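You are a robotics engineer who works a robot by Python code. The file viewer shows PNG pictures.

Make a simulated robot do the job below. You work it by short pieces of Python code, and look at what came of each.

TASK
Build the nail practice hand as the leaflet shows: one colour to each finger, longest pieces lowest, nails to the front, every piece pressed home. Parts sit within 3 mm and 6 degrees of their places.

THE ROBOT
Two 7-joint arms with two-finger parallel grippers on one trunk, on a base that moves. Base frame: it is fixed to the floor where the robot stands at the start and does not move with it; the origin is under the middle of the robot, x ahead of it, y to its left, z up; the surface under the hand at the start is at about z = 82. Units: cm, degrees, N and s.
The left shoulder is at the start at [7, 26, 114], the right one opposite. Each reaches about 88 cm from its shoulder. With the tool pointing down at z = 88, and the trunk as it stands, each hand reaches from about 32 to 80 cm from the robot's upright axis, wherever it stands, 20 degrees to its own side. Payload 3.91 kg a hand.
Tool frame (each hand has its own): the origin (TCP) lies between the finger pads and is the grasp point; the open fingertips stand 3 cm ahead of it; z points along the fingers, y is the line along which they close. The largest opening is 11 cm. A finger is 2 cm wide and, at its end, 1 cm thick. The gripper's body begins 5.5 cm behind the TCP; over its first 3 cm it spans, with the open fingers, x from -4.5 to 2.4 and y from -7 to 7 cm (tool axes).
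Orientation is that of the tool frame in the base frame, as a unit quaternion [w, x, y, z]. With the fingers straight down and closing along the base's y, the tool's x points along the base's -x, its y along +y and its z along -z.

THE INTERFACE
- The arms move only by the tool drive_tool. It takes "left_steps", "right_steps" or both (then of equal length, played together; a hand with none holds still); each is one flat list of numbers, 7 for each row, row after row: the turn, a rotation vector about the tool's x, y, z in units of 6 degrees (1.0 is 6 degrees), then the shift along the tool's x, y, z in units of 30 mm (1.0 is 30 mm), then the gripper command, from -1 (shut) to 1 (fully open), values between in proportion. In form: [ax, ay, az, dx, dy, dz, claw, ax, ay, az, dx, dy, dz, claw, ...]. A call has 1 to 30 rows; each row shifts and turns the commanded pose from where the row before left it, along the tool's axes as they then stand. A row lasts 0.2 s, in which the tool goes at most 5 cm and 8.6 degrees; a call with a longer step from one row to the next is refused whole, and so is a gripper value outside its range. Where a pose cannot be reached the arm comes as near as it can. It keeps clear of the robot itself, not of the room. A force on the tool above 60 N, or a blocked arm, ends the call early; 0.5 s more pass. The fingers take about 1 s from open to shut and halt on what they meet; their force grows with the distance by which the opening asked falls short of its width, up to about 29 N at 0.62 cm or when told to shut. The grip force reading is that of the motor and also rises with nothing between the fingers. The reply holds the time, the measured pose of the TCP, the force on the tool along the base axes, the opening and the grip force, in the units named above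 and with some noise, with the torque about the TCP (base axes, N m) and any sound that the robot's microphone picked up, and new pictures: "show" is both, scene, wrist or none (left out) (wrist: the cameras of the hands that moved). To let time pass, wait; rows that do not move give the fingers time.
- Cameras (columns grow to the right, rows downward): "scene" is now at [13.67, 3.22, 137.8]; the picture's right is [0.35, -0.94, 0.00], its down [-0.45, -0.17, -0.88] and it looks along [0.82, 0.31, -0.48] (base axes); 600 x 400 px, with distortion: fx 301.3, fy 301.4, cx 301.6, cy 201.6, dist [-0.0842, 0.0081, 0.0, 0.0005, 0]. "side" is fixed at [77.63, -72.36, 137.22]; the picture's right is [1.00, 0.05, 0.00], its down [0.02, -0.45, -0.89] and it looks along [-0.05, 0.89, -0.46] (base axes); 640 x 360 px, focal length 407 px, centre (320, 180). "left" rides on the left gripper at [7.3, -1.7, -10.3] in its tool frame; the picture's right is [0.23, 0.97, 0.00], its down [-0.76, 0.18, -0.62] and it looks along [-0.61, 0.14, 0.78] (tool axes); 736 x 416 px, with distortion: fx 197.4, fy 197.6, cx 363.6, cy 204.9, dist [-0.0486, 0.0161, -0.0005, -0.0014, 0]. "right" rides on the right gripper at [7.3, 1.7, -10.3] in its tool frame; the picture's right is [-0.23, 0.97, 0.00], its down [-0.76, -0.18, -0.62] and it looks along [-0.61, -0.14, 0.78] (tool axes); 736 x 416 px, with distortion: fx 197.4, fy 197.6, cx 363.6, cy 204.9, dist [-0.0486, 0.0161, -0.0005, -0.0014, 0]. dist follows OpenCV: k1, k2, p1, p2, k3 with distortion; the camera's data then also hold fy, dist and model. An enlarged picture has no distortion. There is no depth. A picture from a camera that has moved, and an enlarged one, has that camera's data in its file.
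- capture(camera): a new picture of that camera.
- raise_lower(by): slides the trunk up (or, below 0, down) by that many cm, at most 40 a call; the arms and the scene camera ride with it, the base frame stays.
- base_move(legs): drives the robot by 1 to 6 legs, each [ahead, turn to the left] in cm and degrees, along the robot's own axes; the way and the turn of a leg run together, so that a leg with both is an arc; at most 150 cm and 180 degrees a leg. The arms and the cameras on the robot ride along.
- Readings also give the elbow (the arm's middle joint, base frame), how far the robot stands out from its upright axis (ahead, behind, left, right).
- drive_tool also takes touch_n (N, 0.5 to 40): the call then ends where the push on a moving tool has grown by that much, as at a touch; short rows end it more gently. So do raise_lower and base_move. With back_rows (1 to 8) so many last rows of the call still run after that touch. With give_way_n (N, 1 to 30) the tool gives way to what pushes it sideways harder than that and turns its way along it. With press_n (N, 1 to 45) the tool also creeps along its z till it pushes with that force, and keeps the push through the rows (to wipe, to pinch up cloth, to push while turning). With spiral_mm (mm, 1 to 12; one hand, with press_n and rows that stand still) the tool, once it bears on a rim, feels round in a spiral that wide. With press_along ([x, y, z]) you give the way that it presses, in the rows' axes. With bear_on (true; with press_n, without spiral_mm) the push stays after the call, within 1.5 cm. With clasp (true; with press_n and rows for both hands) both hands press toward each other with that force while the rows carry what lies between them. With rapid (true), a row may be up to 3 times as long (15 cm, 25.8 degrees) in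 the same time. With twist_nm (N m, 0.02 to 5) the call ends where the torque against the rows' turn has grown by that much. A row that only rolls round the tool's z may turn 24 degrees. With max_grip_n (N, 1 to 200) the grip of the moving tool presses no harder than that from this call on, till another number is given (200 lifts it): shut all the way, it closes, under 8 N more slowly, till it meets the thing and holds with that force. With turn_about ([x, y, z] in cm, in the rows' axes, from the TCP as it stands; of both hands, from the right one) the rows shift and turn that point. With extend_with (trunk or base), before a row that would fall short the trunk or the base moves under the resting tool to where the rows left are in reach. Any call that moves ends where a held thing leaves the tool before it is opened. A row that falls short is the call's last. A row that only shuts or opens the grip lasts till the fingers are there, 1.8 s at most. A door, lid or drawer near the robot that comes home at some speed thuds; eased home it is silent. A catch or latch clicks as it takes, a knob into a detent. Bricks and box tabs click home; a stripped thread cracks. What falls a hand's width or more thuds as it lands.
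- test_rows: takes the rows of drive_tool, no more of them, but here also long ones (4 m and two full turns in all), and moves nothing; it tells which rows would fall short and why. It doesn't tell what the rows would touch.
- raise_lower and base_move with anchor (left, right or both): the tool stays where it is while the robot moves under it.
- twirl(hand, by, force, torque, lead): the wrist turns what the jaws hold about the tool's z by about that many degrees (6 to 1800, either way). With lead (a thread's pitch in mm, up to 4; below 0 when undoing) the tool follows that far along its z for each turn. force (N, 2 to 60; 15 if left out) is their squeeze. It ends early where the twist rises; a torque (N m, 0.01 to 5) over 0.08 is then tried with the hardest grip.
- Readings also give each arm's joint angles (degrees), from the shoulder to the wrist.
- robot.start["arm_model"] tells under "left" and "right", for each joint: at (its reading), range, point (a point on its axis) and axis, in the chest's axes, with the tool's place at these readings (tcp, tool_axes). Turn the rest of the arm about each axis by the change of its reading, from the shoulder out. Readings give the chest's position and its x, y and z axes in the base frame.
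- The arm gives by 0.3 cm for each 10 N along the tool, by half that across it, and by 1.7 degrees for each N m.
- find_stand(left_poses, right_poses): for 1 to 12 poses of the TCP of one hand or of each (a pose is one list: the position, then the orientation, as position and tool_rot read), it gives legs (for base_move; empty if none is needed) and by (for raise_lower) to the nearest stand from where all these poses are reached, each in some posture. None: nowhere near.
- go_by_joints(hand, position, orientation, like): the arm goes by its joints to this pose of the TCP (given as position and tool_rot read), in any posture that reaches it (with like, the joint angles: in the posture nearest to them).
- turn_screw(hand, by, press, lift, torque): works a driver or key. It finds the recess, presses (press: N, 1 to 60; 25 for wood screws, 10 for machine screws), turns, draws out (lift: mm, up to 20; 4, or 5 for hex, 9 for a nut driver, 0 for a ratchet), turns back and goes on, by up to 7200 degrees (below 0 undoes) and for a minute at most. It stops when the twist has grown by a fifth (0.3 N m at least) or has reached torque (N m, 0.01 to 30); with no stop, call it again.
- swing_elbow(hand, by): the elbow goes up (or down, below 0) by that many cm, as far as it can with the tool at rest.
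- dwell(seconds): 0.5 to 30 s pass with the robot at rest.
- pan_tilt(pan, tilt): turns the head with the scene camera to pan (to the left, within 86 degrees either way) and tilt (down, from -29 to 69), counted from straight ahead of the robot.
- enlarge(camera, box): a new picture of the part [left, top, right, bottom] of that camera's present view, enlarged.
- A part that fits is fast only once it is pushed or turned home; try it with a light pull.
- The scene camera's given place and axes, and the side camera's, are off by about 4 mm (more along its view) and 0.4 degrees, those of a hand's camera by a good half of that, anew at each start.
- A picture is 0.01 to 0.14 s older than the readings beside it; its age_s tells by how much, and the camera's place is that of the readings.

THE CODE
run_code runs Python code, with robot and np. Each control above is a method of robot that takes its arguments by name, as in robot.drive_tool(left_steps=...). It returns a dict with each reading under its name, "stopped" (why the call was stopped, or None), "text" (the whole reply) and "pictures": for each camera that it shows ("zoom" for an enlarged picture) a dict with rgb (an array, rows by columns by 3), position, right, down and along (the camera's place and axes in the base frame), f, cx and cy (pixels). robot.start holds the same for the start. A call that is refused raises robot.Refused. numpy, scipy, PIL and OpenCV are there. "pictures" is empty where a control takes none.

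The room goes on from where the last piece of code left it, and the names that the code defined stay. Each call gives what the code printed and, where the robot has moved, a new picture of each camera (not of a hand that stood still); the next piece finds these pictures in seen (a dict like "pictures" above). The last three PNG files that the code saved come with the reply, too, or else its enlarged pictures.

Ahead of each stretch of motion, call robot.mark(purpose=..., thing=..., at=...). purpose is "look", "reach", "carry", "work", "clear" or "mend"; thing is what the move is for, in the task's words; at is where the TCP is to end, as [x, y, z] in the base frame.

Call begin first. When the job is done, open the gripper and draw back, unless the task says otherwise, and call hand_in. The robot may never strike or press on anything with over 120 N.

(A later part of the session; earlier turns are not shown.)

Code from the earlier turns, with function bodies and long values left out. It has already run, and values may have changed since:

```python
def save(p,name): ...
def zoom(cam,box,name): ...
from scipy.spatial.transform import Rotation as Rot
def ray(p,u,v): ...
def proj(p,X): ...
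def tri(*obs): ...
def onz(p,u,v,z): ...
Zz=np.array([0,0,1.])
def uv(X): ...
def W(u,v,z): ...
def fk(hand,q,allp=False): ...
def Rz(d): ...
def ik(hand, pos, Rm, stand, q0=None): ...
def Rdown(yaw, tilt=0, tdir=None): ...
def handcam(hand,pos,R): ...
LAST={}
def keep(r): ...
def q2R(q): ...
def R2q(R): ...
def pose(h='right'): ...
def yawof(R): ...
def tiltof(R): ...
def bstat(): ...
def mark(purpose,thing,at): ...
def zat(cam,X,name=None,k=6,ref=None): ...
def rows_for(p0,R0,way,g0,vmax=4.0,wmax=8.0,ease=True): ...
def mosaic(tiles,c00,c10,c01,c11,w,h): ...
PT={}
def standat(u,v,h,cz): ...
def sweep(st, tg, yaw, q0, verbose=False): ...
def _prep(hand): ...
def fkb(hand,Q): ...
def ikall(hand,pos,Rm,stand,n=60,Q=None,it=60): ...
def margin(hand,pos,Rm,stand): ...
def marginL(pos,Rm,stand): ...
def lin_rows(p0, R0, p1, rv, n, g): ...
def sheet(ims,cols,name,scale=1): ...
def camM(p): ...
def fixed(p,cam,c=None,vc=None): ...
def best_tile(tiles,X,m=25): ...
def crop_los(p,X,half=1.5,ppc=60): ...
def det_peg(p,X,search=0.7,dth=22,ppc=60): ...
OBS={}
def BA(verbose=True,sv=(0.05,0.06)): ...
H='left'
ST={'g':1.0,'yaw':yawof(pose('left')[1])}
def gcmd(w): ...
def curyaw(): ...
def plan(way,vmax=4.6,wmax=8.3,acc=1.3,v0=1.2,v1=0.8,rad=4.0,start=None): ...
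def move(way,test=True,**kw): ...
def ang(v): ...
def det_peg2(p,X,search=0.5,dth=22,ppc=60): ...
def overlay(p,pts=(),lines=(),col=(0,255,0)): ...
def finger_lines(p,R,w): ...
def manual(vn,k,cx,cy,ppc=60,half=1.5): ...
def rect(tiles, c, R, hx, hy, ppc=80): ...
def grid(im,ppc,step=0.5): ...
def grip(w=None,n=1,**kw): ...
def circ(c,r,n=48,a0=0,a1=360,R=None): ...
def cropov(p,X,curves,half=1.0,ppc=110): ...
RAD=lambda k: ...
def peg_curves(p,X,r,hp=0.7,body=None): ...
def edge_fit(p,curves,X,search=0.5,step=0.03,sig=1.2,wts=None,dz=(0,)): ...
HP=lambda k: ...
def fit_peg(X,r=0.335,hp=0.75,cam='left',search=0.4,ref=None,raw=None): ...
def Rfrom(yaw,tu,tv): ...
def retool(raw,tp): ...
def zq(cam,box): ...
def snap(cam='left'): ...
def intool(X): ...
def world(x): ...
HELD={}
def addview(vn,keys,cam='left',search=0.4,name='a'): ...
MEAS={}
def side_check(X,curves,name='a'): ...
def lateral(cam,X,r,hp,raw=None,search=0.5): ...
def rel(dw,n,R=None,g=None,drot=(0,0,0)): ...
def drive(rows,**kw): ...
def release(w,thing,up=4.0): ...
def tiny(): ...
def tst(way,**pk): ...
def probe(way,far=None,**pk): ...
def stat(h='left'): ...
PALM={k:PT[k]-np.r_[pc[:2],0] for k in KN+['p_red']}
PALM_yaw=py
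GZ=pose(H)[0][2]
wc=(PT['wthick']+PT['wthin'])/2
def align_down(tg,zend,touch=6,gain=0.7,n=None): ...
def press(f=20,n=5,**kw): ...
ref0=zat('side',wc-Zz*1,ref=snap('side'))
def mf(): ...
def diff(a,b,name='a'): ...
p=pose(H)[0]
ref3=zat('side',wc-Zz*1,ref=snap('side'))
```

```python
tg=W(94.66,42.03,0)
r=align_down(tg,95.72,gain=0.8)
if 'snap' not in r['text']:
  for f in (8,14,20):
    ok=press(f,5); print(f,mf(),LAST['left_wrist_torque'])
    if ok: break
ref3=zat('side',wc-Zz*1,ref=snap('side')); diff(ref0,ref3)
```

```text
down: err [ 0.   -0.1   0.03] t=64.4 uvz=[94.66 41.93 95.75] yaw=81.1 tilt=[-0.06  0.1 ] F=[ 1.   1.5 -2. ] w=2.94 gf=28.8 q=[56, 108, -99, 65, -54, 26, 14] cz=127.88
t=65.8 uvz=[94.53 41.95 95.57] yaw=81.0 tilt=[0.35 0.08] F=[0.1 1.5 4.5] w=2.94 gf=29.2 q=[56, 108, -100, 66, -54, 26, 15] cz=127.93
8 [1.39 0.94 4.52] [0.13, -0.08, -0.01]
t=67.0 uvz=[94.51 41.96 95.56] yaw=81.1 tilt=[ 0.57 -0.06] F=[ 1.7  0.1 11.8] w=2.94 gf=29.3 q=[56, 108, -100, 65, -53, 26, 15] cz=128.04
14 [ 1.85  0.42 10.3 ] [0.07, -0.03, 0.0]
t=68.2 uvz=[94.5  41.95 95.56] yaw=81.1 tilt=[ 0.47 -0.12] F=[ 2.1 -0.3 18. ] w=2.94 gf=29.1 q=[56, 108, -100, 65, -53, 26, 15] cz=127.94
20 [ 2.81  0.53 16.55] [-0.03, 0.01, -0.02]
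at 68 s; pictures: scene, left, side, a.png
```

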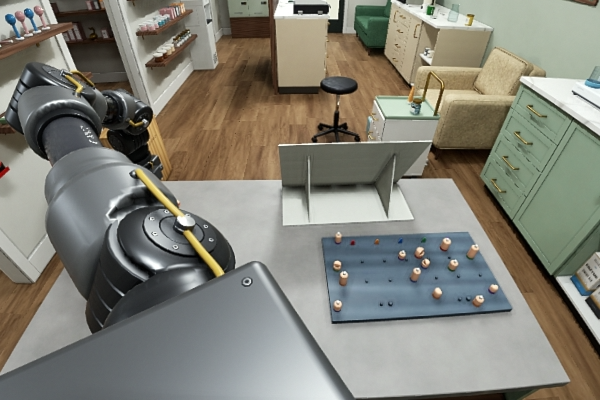

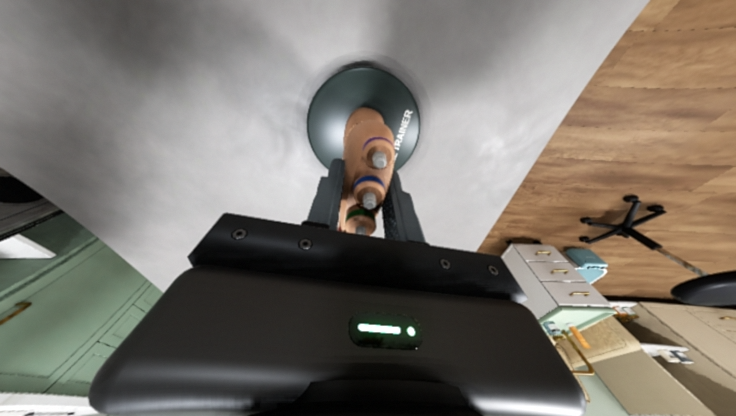

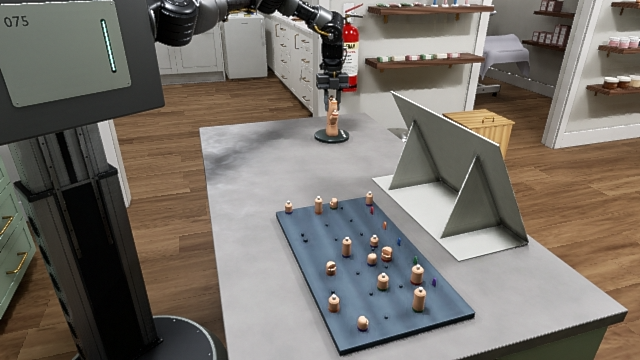

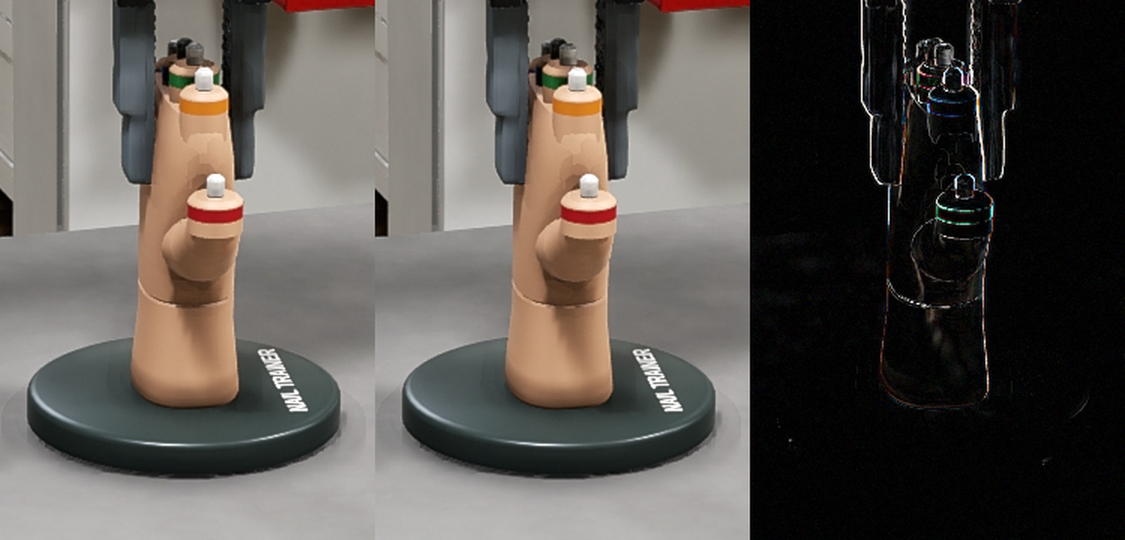

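```python
for f in (30,40):
    ok=press(f,5); print(f,mf(),LAST['left_wrist_torque'])
    if ok: break
ref3=zat('side',wc-Zz*1,ref=snap('side')); diff(ref0,ref3)
```

```text
t=69.4 uvz=[94.46 41.96 95.7 ] yaw=81.2 tilt=[ 0.78 -0.2 ] F=[ 4.1  0.8 29.3] w=2.94 gf=29.5 q=[56, 108, -101, 65, -53, 26, 15] cz=127.96
30 [ 3.83  0.93 25.46] [-0.05, 0.0, -0.09]
t=70.6 uvz=[94.45 41.97 95.68] yaw=81.2 tilt=[ 1.16 -0.38] F=[ 6.   1.1 36.4] w=2.94 gf=28.9 q=[57, 108, -101, 65, -52, 26, 15] cz=127.97
40 [ 5.63  1.01 34.67] [-0.12, -0.18, 0.0]
at 71 s; pictures: scene, side, a.png
```

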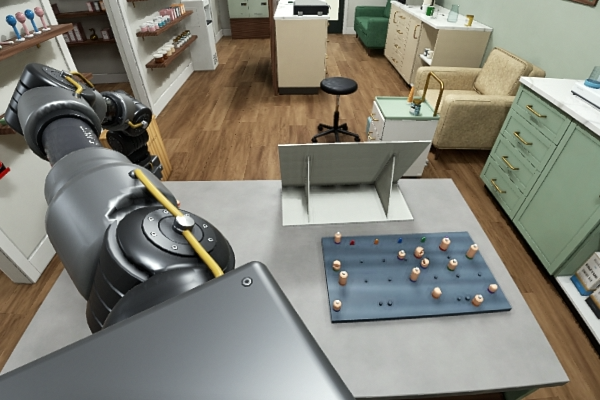

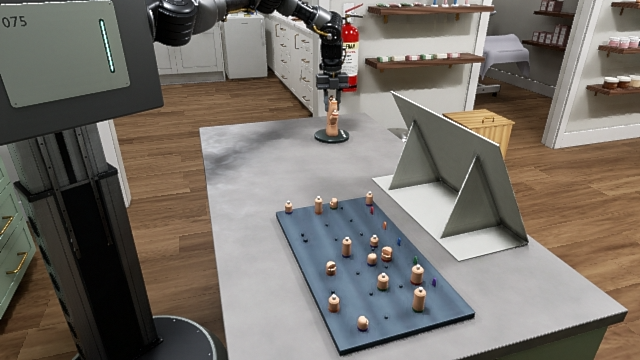

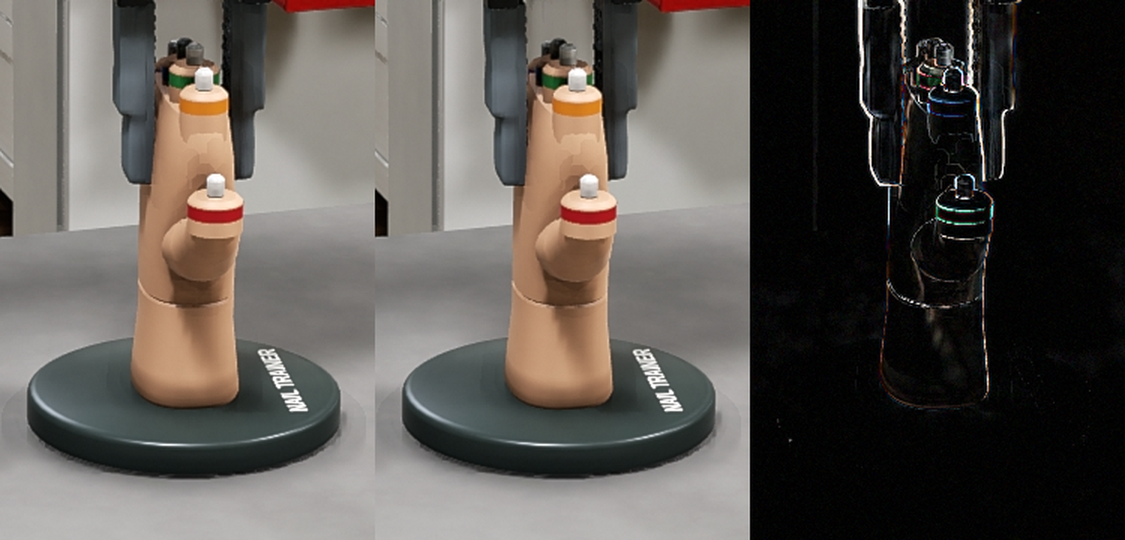

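```python
r=drive(rel(Zz*1.55,3)+[0,0,0,0,0,0,-1]*3); stat(H); print(mf())
ref4=zat('side',wc-Zz*1,ref=snap('side'))
F=mf()[2]
d=(F+7)/23
r=drive(rel(Zz*d,2)+[0,0,0,0,0,0,-1]*3); stat(H); print(d,mf())
ref5=zat('side',wc-Zz*1,ref=snap('side')); diff(ref4,ref5)
```

```text
t=71.9 uvz=[94.67 42.09 95.63] yaw=80.8 tilt=[ 0.35 -0.59] F=[-0.1  0.5  4.3] w=2.95 gf=28.4 q=[56, 108, -100, 65, -53, 26, 15] cz=127.9
[0.21 0.28 4.72]
t=73.0 uvz=[94.63 41.78 95.77] yaw=80.7 tilt=[ 0.19 -0.55] F=[ 1.5 -0.2 -2.4] w=2.95 gf=28.8 q=[56, 109, -99, 66, -53, 26, 14] cz=127.97
0.5095652173913043 [ 1.65 -0.31 -2.77]
at 73 s; pictures: scene, right, side, a.png
```

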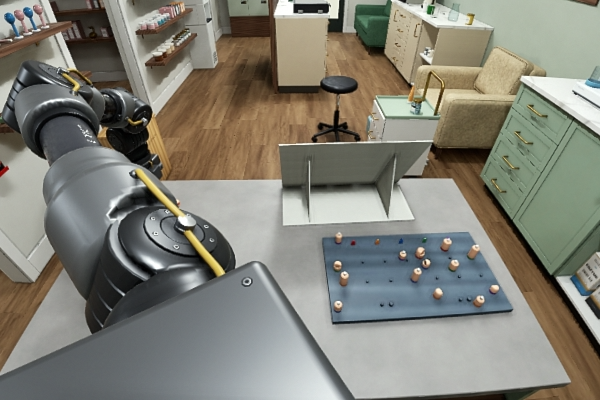

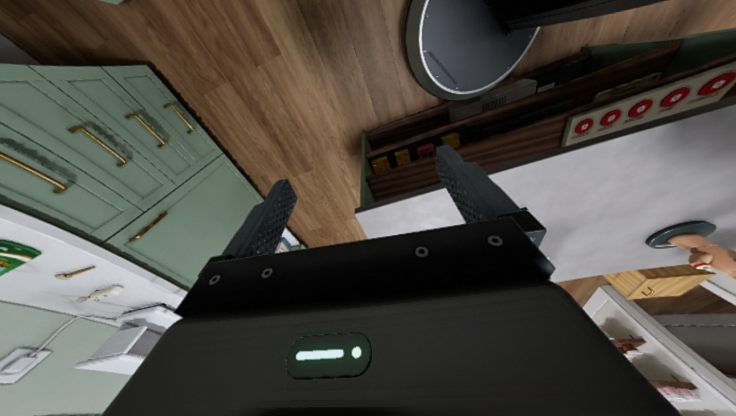

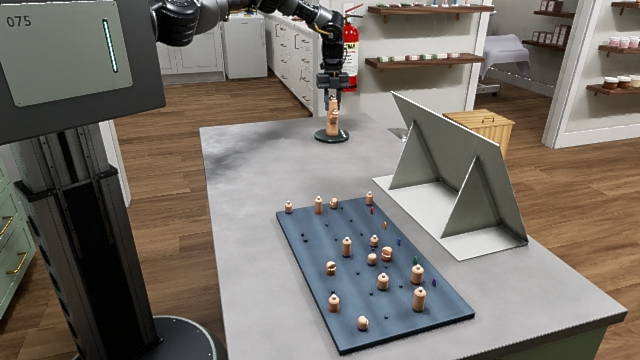

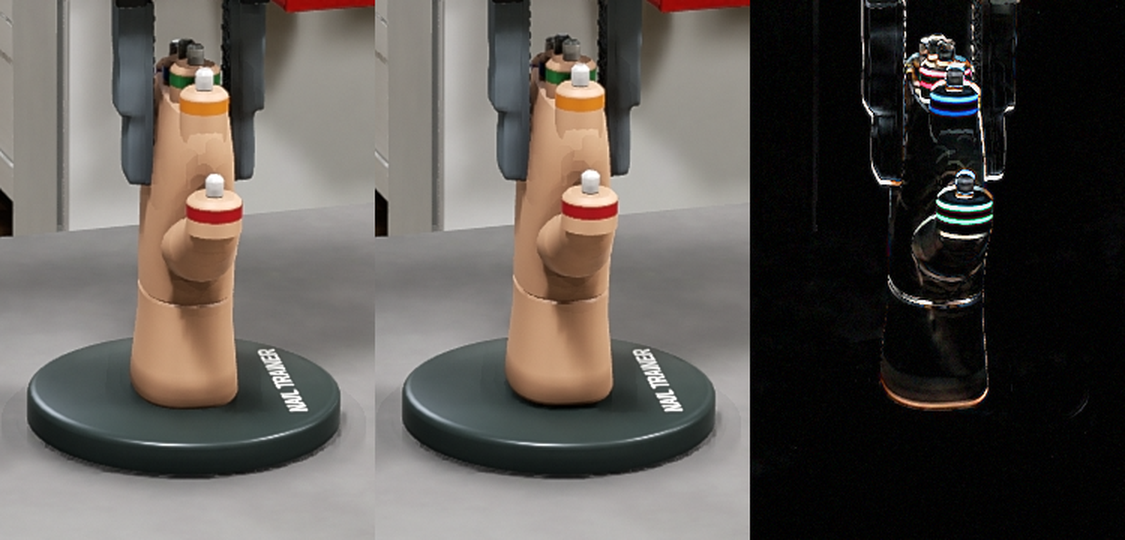

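```python
tg=W(94.72,42.05,99.8)
mark('mend','wrist piece',tg)
p=pose(H)[0]
move([(p+Zz*2.2,None,None),(tg,80.9,None)],test=False,rad=1,vmax=2)
sheet([zat('side',wc-Zz*1,ref=snap('side')),zat('right',wc-Zz*1,ref=snap('right'))],2,'b')
```

```text
3 rows; err [-0.01  0.18  0.24] t=74.0 uvz=[ 94.71  42.23 100.04] yaw=81.2 tilt=[-0.22  0.14] F=[ 0.6 -0.1 -2.9] w=2.95 gf=29.1 q=[50, 111, -90, 66, -60, 27, 12] cz=127.97
at 74 s; pictures: scene, left, side, b.png
```

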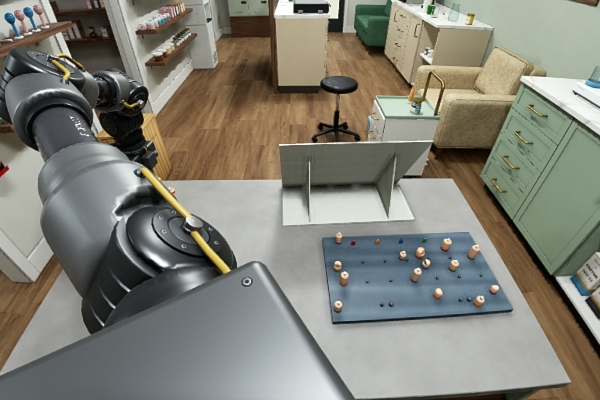

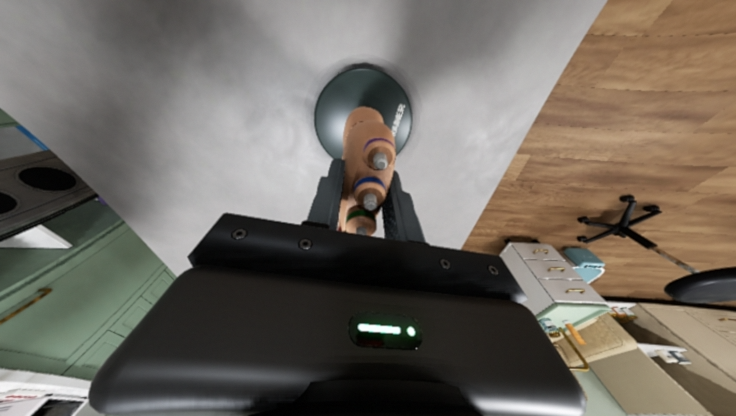

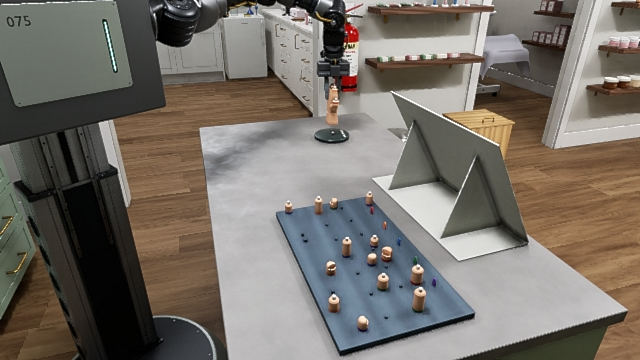

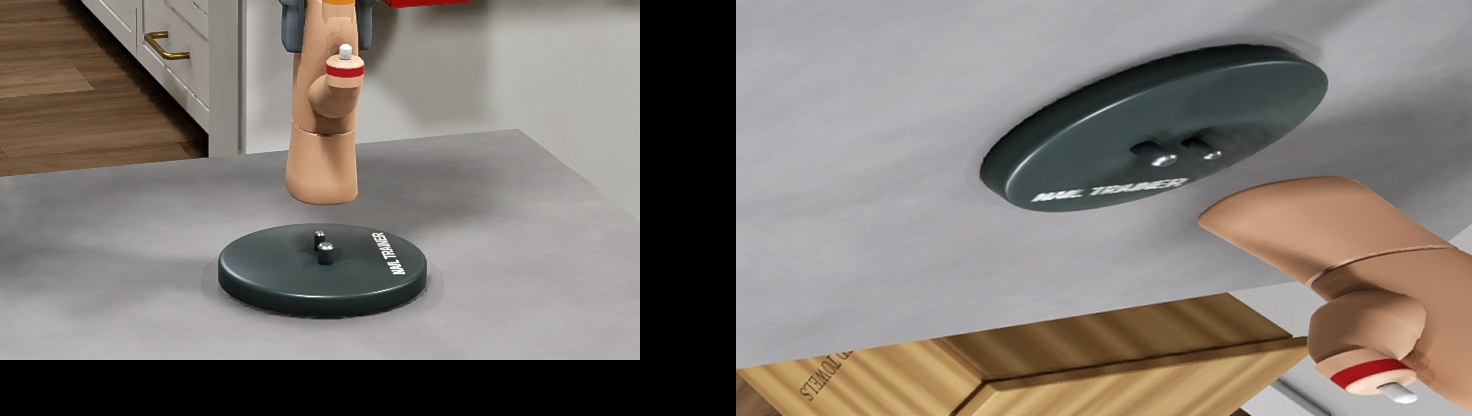

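```python
tg=W(94.72,42.08,97.3)
move([(tg,80.9,None)],test=False,v1=0.5)
r=align_down(tg,95.85)
if not r['stopped']: print(press(20,6),mf())
ref5=zat('side',wc-Zz*1,ref=snap('side')); diff(ref0,ref5)
```

```text
2 rows; err [-0.01 -0.07 -0.16] t=74.9 uvz=[94.71 42.01 97.14] yaw=80.8 tilt=[-0.21  0.14] F=[-0.2  0.1 -2.7] w=2.95 gf=29.0 q=[53, 109, -96, 65, -56, 27, 14] cz=127.97
  >> ["stopped in row 4 (left hand): the force on the tool changed by as much as was asked; the commanded pose now lies on the row's line, as far along as the tool got"]
down: err [-0.02  0.03  0.98] t=76.3 uvz=[94.7  42.11 96.83] yaw=80.8 tilt=[-0.33  0.34] F=[-0.5  0.9 -0.7] w=2.95 gf=28.8 q=[53, 109, -96, 65, -55, 27, 14] cz=128.02 STOP=stopped in row 4 (left hand): the force on the tool changed by as much as was asked; the commanded pose now lies on the row's line, as far along as the tool got
at 76 s; pictures: scene, left, side, a.png
```

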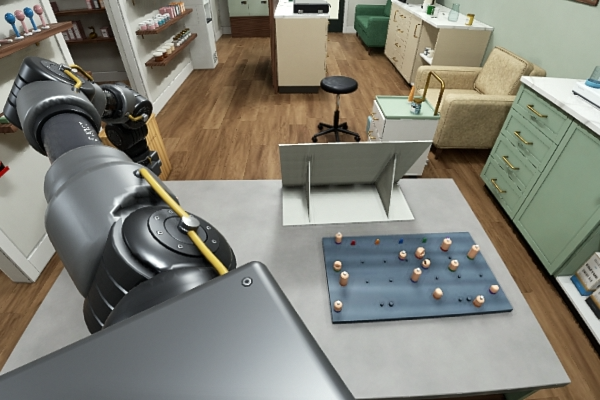

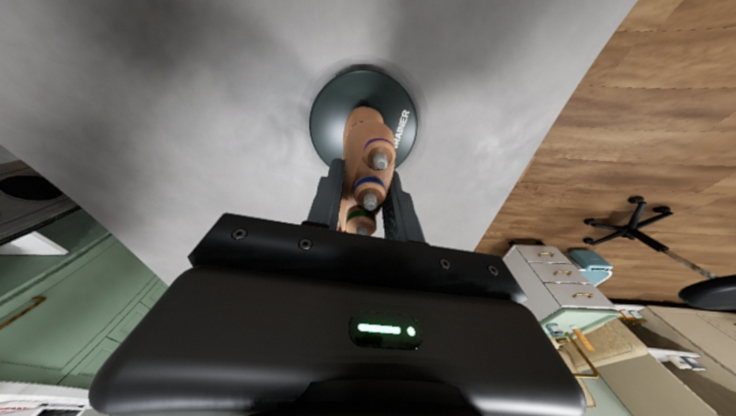

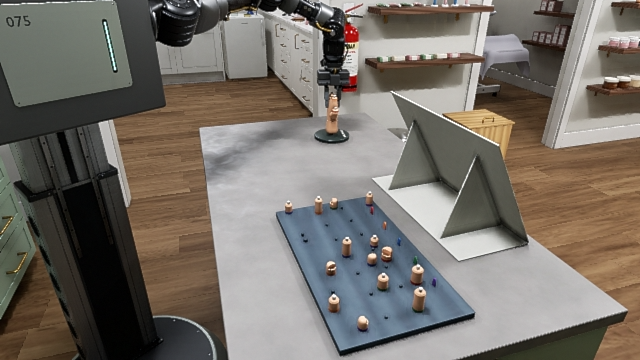

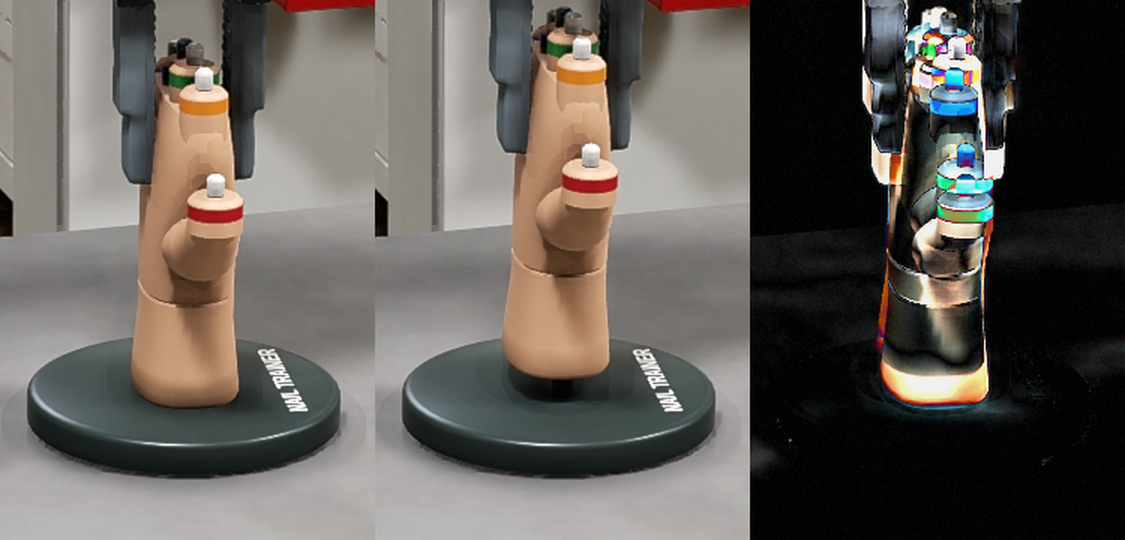

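```python
ims=[]
for k in('p_purple','p_blue'):
    Y,s,im,raw=fit_peg(world(HELD[k]),RAD(k),HP(k)); print(k,intool(Y),HELD[k],round(s,2)); ims.append(im)
sheet(ims,4,'a')
def palm_pts(c,yaw,dz): return {k:np.r_[c[:2],0]+Rz(yaw-PALM_yaw)@PALM[k]+Zz*dz for k in PALM}
p,R=pose(H); PP=palm_pts(world([0.085,0.06,-2]),yawof(R),p[2]-GZ)
def oval(c,yaw,a,b,n=60,e=2.5):
    t=np.linspace(0,2*np.pi,n); x=a*np.sign(np.cos(t))*np.abs(np.cos(t))**(2/e); y=b*np.sign(np.sin(t))*np.abs(np.sin(t))**(2/e)
    Rm=Rdown(yaw); return c+np.outer(x,Rm[:,0])+np.outer(y,Rm[:,1])
bm=W(94.68,42.11,0)
lines=[oval(bm+Zz*(83.5+1.2),80.9,3.1,2.2),oval(bm+Zz*(88.04+1.2),80.9,2.6,1.85),circ(bm+Zz*83.5,6.5)]
ims=[overlay(fixed(zat(c,wc+Zz*1,ref=snap(c)),c),pts=list(PP.values()),lines=lines) for c in('side','right')]
sheet(ims,1,'b',1.7)
```

```text
p_purple [ 3.34  0.16 -1.49] [ 3.45  0.05 -1.49] 0.44
p_blue [ 1.16  0.14 -2.19] [ 1.23  0.07 -2.19] 0.52
at 76 s; pictures: a.png, b.png
```

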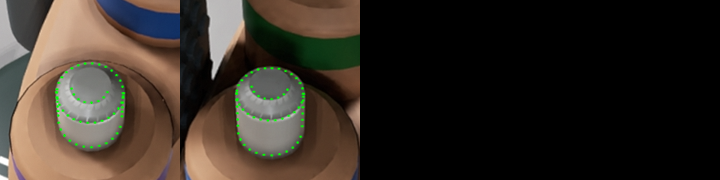

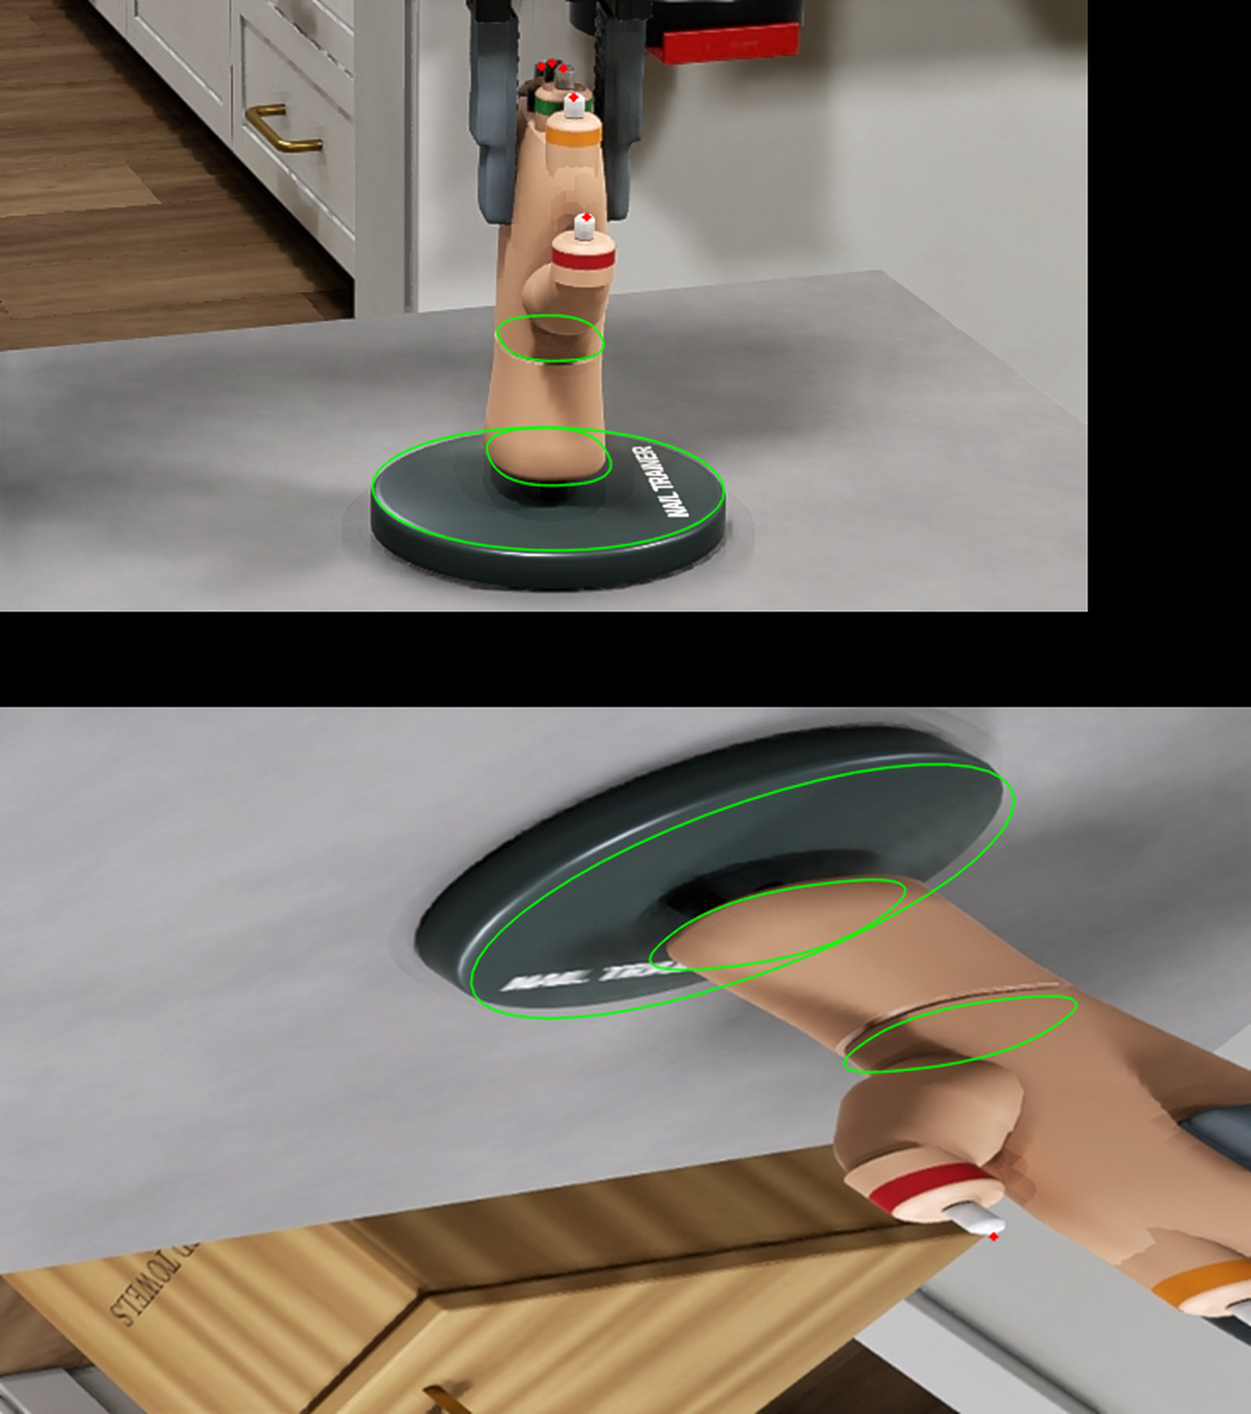

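```python
def goto(pos,Rt,n,**kw):
    p,R=pose(H); rows=lin_rows(p,R,np.array(pos),np.degrees(Rot.from_matrix(Rt@R.T).as_rotvec()),n,ST['g']); r=drive(rows,**kw); print('err',uv(pose(H)[0]-pos),end=' '); stat(H); return r
tg=W(94.6,42.07,97.15)
goto(tg,Rfrom(81.3,1.0,-1.0),2)
r=align_down(tg,95.85)
if not r['stopped']: print(press(20,6),mf())
ref5=zat('side',wc-Zz*1,ref=snap('side')); diff(ref0,ref5)
```

```text
err [ 0.14 -0.13 -0.02] t=77.2 uvz=[94.74 41.94 97.13] yaw=81.2 tilt=[ 1.39 -0.78] F=[ 0.6  0.3 -2.2] w=2.95 gf=29.2 q=[55, 110, -97, 67, -54, 26, 15] cz=127.91
down: err [ 0.01  0.05 -0.04] t=78.8 uvz=[94.61 42.12 95.81] yaw=81.1 tilt=[ 1.15 -1.05] F=[-2.1  0.1 -1.7] w=2.95 gf=29.1 q=[56, 110, -100, 67, -52, 26, 16] cz=127.91
t=80.4 uvz=[94.48 41.96 95.6 ] yaw=81.3 tilt=[ 1.25 -0.99] F=[ 0.7  0.6 15.7] w=2.95 gf=28.5 q=[56, 109, -101, 66, -51, 27, 16] cz=127.9
False [ 1.19 -0.03 13.99]
at 80 s; pictures: scene, left, side, a.png
```

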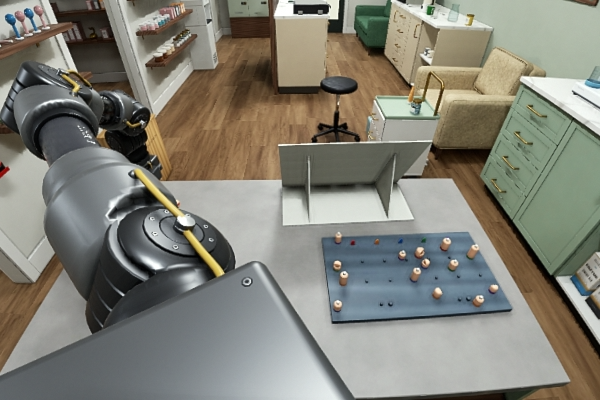

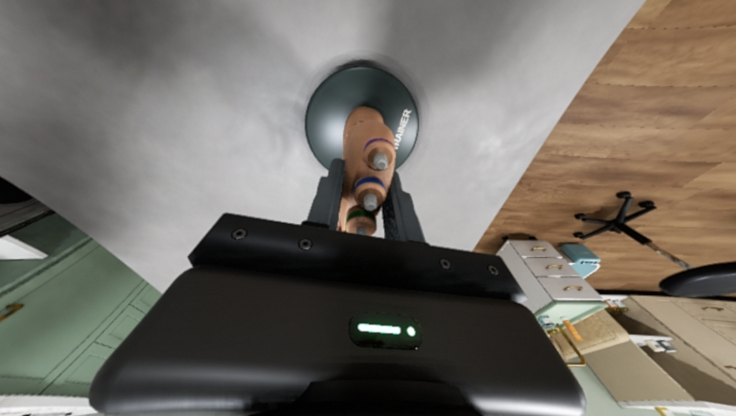

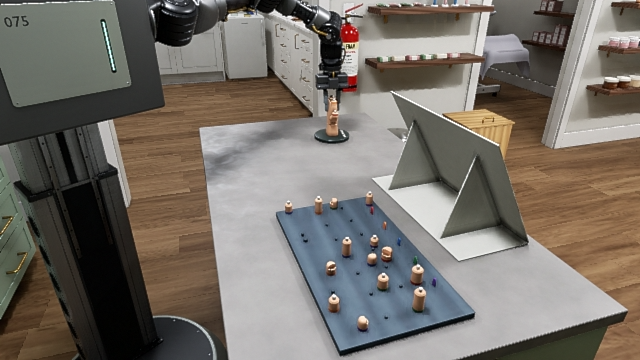

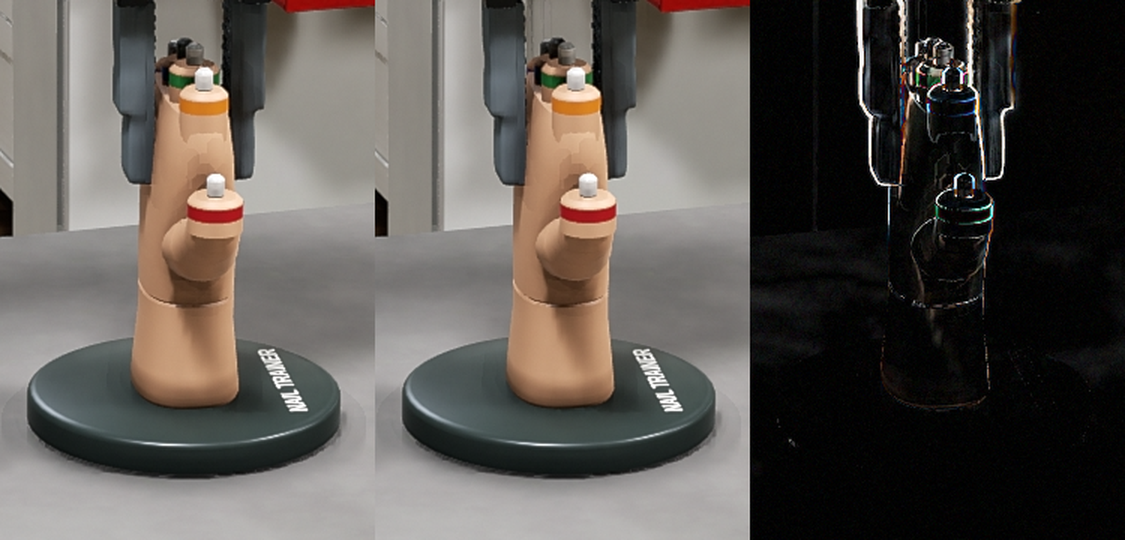

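```python
from scipy.spatial.transform import Slerp
def plan2(way,vmax=4.6,wmax=8.3,acc=1.3,v0=1.2,v1=0.8,rad=4.0,start=None):
    """way: list of (pos, R or None, grip or None)"""
    p0,R0=start or pose(H)
    pts=[p0]+[np.array(w[0],float) for w in way]; dense=[pts[0]]; idx=[0]
    for i in range(1,len(pts)):
        a,b=pts[i-1],pts[i]
        if i<len(pts)-1:
            c=pts[i+1]; la,lc=np.linalg.norm(b-a),np.linalg.norm(c-b); r_=min(rad,la*0.5,lc*0.5)
            s0=b+(a-b)/la*r_; s1=b+(c-b)/lc*r_
            dense+=list(np.linspace(dense[-1],s0,120)[1:]); t=np.linspace(0,1,81)[1:,None]
            dense+=list((1-t)**2*s0+2*t*(1-t)*b+t**2*s1); idx.append(len(dense)-41)
        else: dense+=list(np.linspace(dense[-1],b,120)[1:]); idx.append(len(dense)-1)
    dense=np.array(dense); s=np.r_[0,np.cumsum(np.linalg.norm(np.diff(dense,axis=0),axis=1)+1e-7)]
    ks=[0]+[s[idx[i+1]] for i,w in enumerate(way) if w[1] is not None]; sl=Slerp(ks,Rot.from_matrix([R0]+[w[1] for w in way if w[1] is not None]))
    ss=np.linspace(0,s[-1],1200); D3=np.stack([np.interp(ss,s,dense[:,j]) for j in range(3)],1); RR=sl(np.clip(ss,0,ks[-1])); da=np.degrees((RR[:-1].inv()*RR[1:]).magnitude())
    lim=np.minimum(vmax,np.minimum(np.sqrt(v0**2+2*acc*ss),np.sqrt(v1**2+2*acc*(s[-1]-ss))))
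    cost=np.r_[0,np.cumsum(np.maximum(np.diff(ss)/lim[1:],da/wmax))]; n=max(1,int(np.ceil(cost[-1]))); sk=np.interp(np.linspace(0,cost[-1],n+1),cost,ss)
    Pk=np.stack([np.interp(sk,ss,D3[:,j]) for j in range(3)],1); Rk=sl(np.clip(sk,0,ks[-1])).as_matrix(); g=ST['g']; rows=[]
    for i in range(n):
        seg=min(int(np.searchsorted(s[idx[1:]],(sk[i]+sk[i+1])/2)),len(way)-1)
        for w in way[:seg+1]:
            if len(w)>2 and w[2] is not None: g=w[2]
        rows+=list(np.degrees(Rot.from_matrix(Rk[i].T@Rk[i+1]).as_rotvec())/6)+list(Rk[i].T@(Pk[i+1]-Pk[i])/3)+[g]
    return [float(x) for x in rows]
def replay(rows,start=None,sub=3):
    p,R=start or pose(H); out=[]
    for r in np.array(rows).reshape(-1,7):
        for k in range(1,sub+1): out.append((p+R@r[3:6]*3*k/sub,R@Rot.from_rotvec(np.radians(r[:3]*6*k/sub)).as_matrix(),(r[6]+1)*5.5))
        p,R=out[-1][:2]
    return out
def boxd(X,lo,hi): return np.linalg.norm(np.maximum(np.maximum(np.array(lo)-X,X-np.array(hi)),0),axis=1)
def clearance(poses,cloud):
    out=[]
    for p,R,w in poses:
        X=(cloud-p)@R; Xa=X.copy(); Xa[:,1]=np.abs(Xa[:,1])
        out.append([min(boxd(Xa,(-1,w/2,1),(1,w/2+1,3)).min(),boxd(Xa,(-1,w/2,-5.5),(1,w/2+1.5,1)).min()),min(boxd(X,(-4.5,-7.3,-8.5),(2.4,7.3,-5.5)).min(),boxd(X,(-5,-7.5,-22),(5,7.5,-8.5)).min()),boxd(X,(5,-4,-14),(10,0.6,-8.8)).min()])
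    return np.array(out)
AX=W(94.68,42.11,0); FY=80.9; XR=Rdown(FY)[:,0]; XF=Rdown(FY)[:,1]   # row direction, front direction
def cyl(c,r,z0,z1): return np.concatenate([circ(np.r_[c[:2],z],r,14) for z in np.arange(z0,z1+0.01,(z1-z0)/max(1,round((z1-z0)/0.5)))]+[[np.r_[c[:2],z1]]])
FX={'red':-6.375,'orange':-3.375,'green':-1.135,'blue':1.155,'purple':3.355}; FR={'red':1.15,'orange':1.0,'green':1.03,'blue':0.97,'purple':0.88}
DZ=4.6
KZ={c:PT['p_'+c][2]+DZ for c in FX}
def hand_cloud(tops=None,wrist=True):
    C=[circ(AX+Zz*83.5,r,30) for r in (4,5,6.5)]
    for z,a,b in [(83.5,3.1,2.25),(85,2.95,2.1),(86.5,2.8,2),(88,2.6,1.85),(89,2.9,1.85),(90,3.3,1.8),(91.5,3.8,1.7),(93,4.2,1.55),(94.5,4.4,1.35),(96,4.35,1.1)]:
        if wrist or z>=88: C.append(oval(AX+Zz*z,FY,a,b,40))
    for t in np.linspace(0,1,6):
        c=AX+XR*(-2.5-3.9*t)+Zz*(90.3+2.2*t); C+=[c+1.3*(np.cos(a)*XF+np.sin(a)*(-0.5*XR-0.87*Zz))[None] for a in np.linspace(0,6.28,12)]
    for c in FX:
        top=(tops or KZ)[c]; C+=[cyl(AX+XR*FX[c],FR[c],KZ[c]-1.8,top-0.65),cyl(AX+XR*FX[c],0.34,top-0.6,top+0.1)]
    return np.concatenate(C)
fy=FY-90; Rs=Rdown(fy,50,fy); tcp_s=AX+Zz*85.6-2.3*Rs[:,2]
p,R=pose(H)
way=[(p+Zz*7.3,R,gcmd(6)),(AX-XF*7+Zz*103.5,Rdown(35,20,fy),gcmd(8)),(AX-XF*11+Zz*97,Rs,None),(tcp_s-6*Rs[:,2],Rs,None)]
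rows=plan2(way); print(len(rows)//7); cl=clearance(replay(rows),hand_cloud()); print(cl.min(0),cl[::3,0])
st=replay(rows)[-1][:2]; rows2=plan2([(tcp_s,Rs,None)],start=st); rows2[6::7]=[gcmd(8)]*(len(rows2)//7); print(clearance(replay(rows2,st),hand_cloud()).min(0))
print(robot.test_rows(left_steps=rows+rows2)['text']); tiny()
```

```text
18
[1.37 3.41 7.84] [1.37 1.76 1.59 2.6  2.47 2.55 2.77 3.01 3.35 3.76 4.01 4.26 4.62 5.15 5.69 5.58 4.08 2.75]
[0.91 2.89 2.69]
every row is in reach
at 80 s; pictures: scene, side
```

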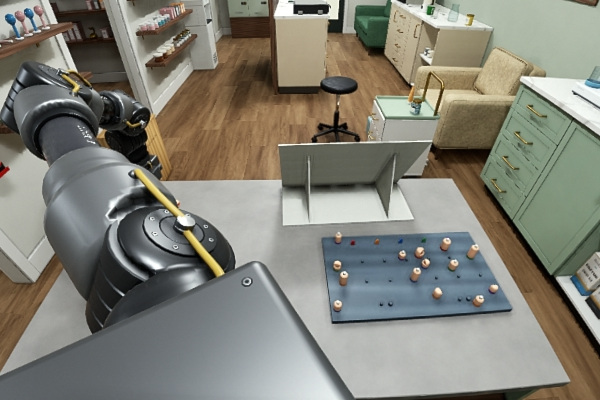

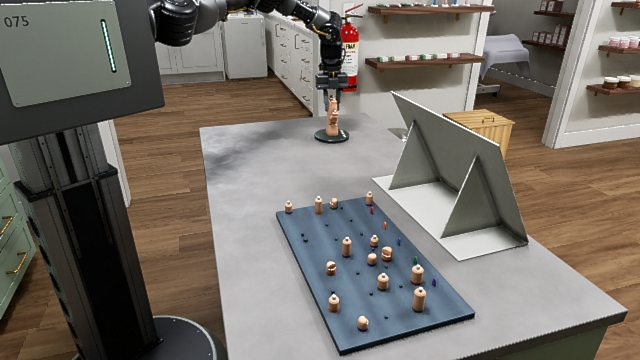

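```python
mark('mend','wrist piece',tcp_s)
r=drive(rel(Zz*0.6,1)+[0,0,0,0,0,0,gcmd(6)]); stat(H)
p,R=pose(H)
way=[(p+Zz*7.5,R,gcmd(6)),(AX-XF*7+Zz*103.7,Rdown(35,20,fy),gcmd(8)),(AX-XF*11+Zz*97,Rs,None),(tcp_s-6*Rs[:,2],Rs,None)]
rows=plan2(way); t=robot.test_rows(left_steps=rows)['text']; print(t)
if 'every' in t: drive(rows); print(uv(pose(H)[0]-way[-1][0])); stat(H)
tiny()
```

```text
t=81.5 uvz=[94.53 42.12 95.45] yaw=81.3 tilt=[ 1.25 -0.99] F=[ 0.2 -0.2 -0.3] w=5.96 gf=0.1 q=[56, 109, -101, 67, -51, 26, 16] cz=127.93
every row is in reach
[ 0.12 -0.07 -0.15]
t=85.9 uvz=[88.52 43.04 90.79] yaw=-9.1 tilt=[43.39 -6.82] F=[ 0.8  0.5 -0.6] w=8.0 gf=0.0 q=[87, 137, -142, 97, 14, -8, -88] cz=128.09
at 86 s; pictures: scene, left, side
```

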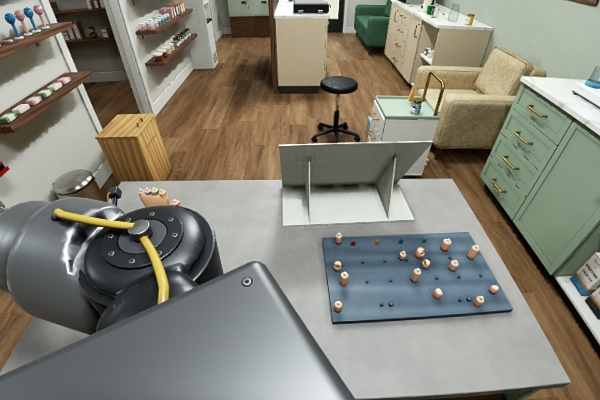

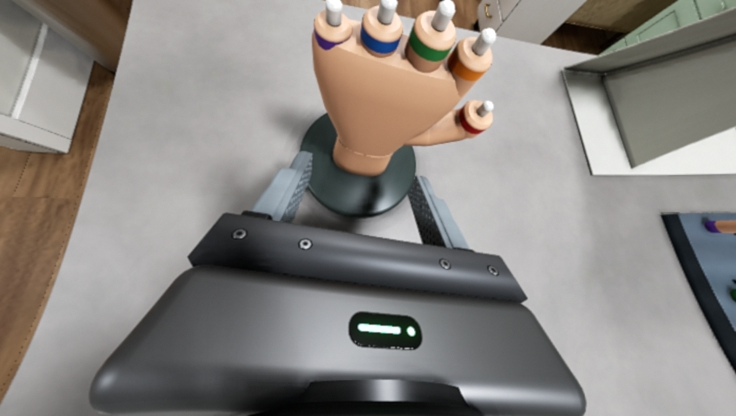

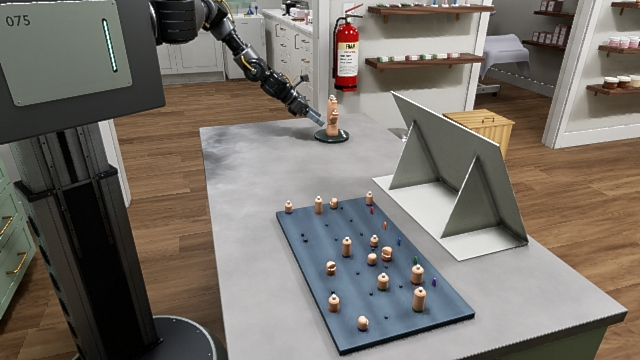

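```python
for c in FX: PT['k_'+c]=AX+XR*FX[c]+Zz*KZ[c]
addview('L7',['k_'+c for c in FX],search=0.5)
dv=np.mean([(MEAS['k_'+c]-PT['k_'+c])@XR for c in ('blue','green','purple')]); print(dv)
```

```text
k_red [ 0.16 -0.16] 0.32 | k_orange [ 0.21 -0.19] 0.33 | k_green out
k_blue out
k_purple out

Traceback (most recent call last):
  File "code62", line 3, in <module>
    dv=np.mean([(MEAS['k_'+c]-PT['k_'+c])@XR for c in ('blue','green','purple')]); print(dv)
                 ~~~~^^^^^^^^
KeyError: 'k_blue'
at 86 s; pictures: a.png
```

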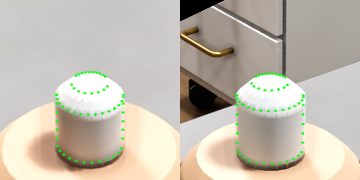

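```python
for k in list(OBS):
    if k[0]=='L7': OBS.pop(k)
tg=tcp_s-0.06*XR
rows=plan2([(tg,Rs,None)],v1=0.6); drive(rows); print(uv(pose(H)[0]-tg)); stat(H)
grip()
dn=pose(H)[1].T@(-Zz); print(dn)
for f in (7,11,16,22):
    ok=press(f,5,press_along=[float(a) for a in dn]); print(f,mf(),LAST['left_wrist_torque'])
    if ok: break
sheet([zat('side',wc-Zz*1,ref=snap('side')),zat('right',wc-Zz*1,ref=snap('right'))],2,'b')
```

```text
[0.   0.09 0.13]
t=87.4 uvz=[92.93 42.42 87.21] yaw=-9.1 tilt=[43.44 -7.09] F=[-0.1  0.6 -0.2] w=8.0 gf=0.0 q=[97, 132, -146, 86, 11, -6, -87] cz=127.77
  >> ['heard: snap']
t=88.5 uvz=[92.84 42.37 87.18] yaw=-9.1 tilt=[43.44 -7.09] F=[-0.7 -2.1 -0.3] w=5.71 gf=29.2 q=[97, 132, -146, 86, 11, -6, -87] cz=127.76
[-0.77 -0.    0.64]
t=89.7 uvz=[92.82 42.37 87.17] yaw=-9.2 tilt=[43.68 -7.05] F=[-1.3 -1.7  7.9] w=5.71 gf=29.6 q=[97, 132, -146, 86, 12, -6, -88] cz=127.83
7 [-0.96 -1.42  5.26] [0.03, -0.06, -0.06]
t=90.9 uvz=[92.81 42.37 87.16] yaw=-9.2 tilt=[43.81 -7.24] F=[-0.8 -0.2 10.9] w=5.71 gf=29.2 q=[98, 132, -147, 86, 12, -6, -88] cz=127.83
11 [-0.66 -0.45  9.8 ] [0.03, -0.15, 0.03]
t=92.1 uvz=[92.8  42.37 87.15] yaw=-9.2 tilt=[44.05 -7.2 ] F=[-0.8  0.4 15.2] w=5.71 gf=28.6 q=[98, 132, -147, 86, 12, -5, -88] cz=127.76
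16 [-0.79  0.09 14.35] [0.01, -0.23, -0.03]
t=93.3 uvz=[92.84 42.28 87.09] yaw=-9.4 tilt=[44.38 -7.23] F=[-1.5  0.3 21.6] w=5.71 gf=29.1 q=[99, 132, -147, 85, 12, -5, -89] cz=127.92
22 [-0.78  0.54 19.87] [0.05, -0.33, -0.02]
at 93 s; pictures: scene, left, side, b.png
```

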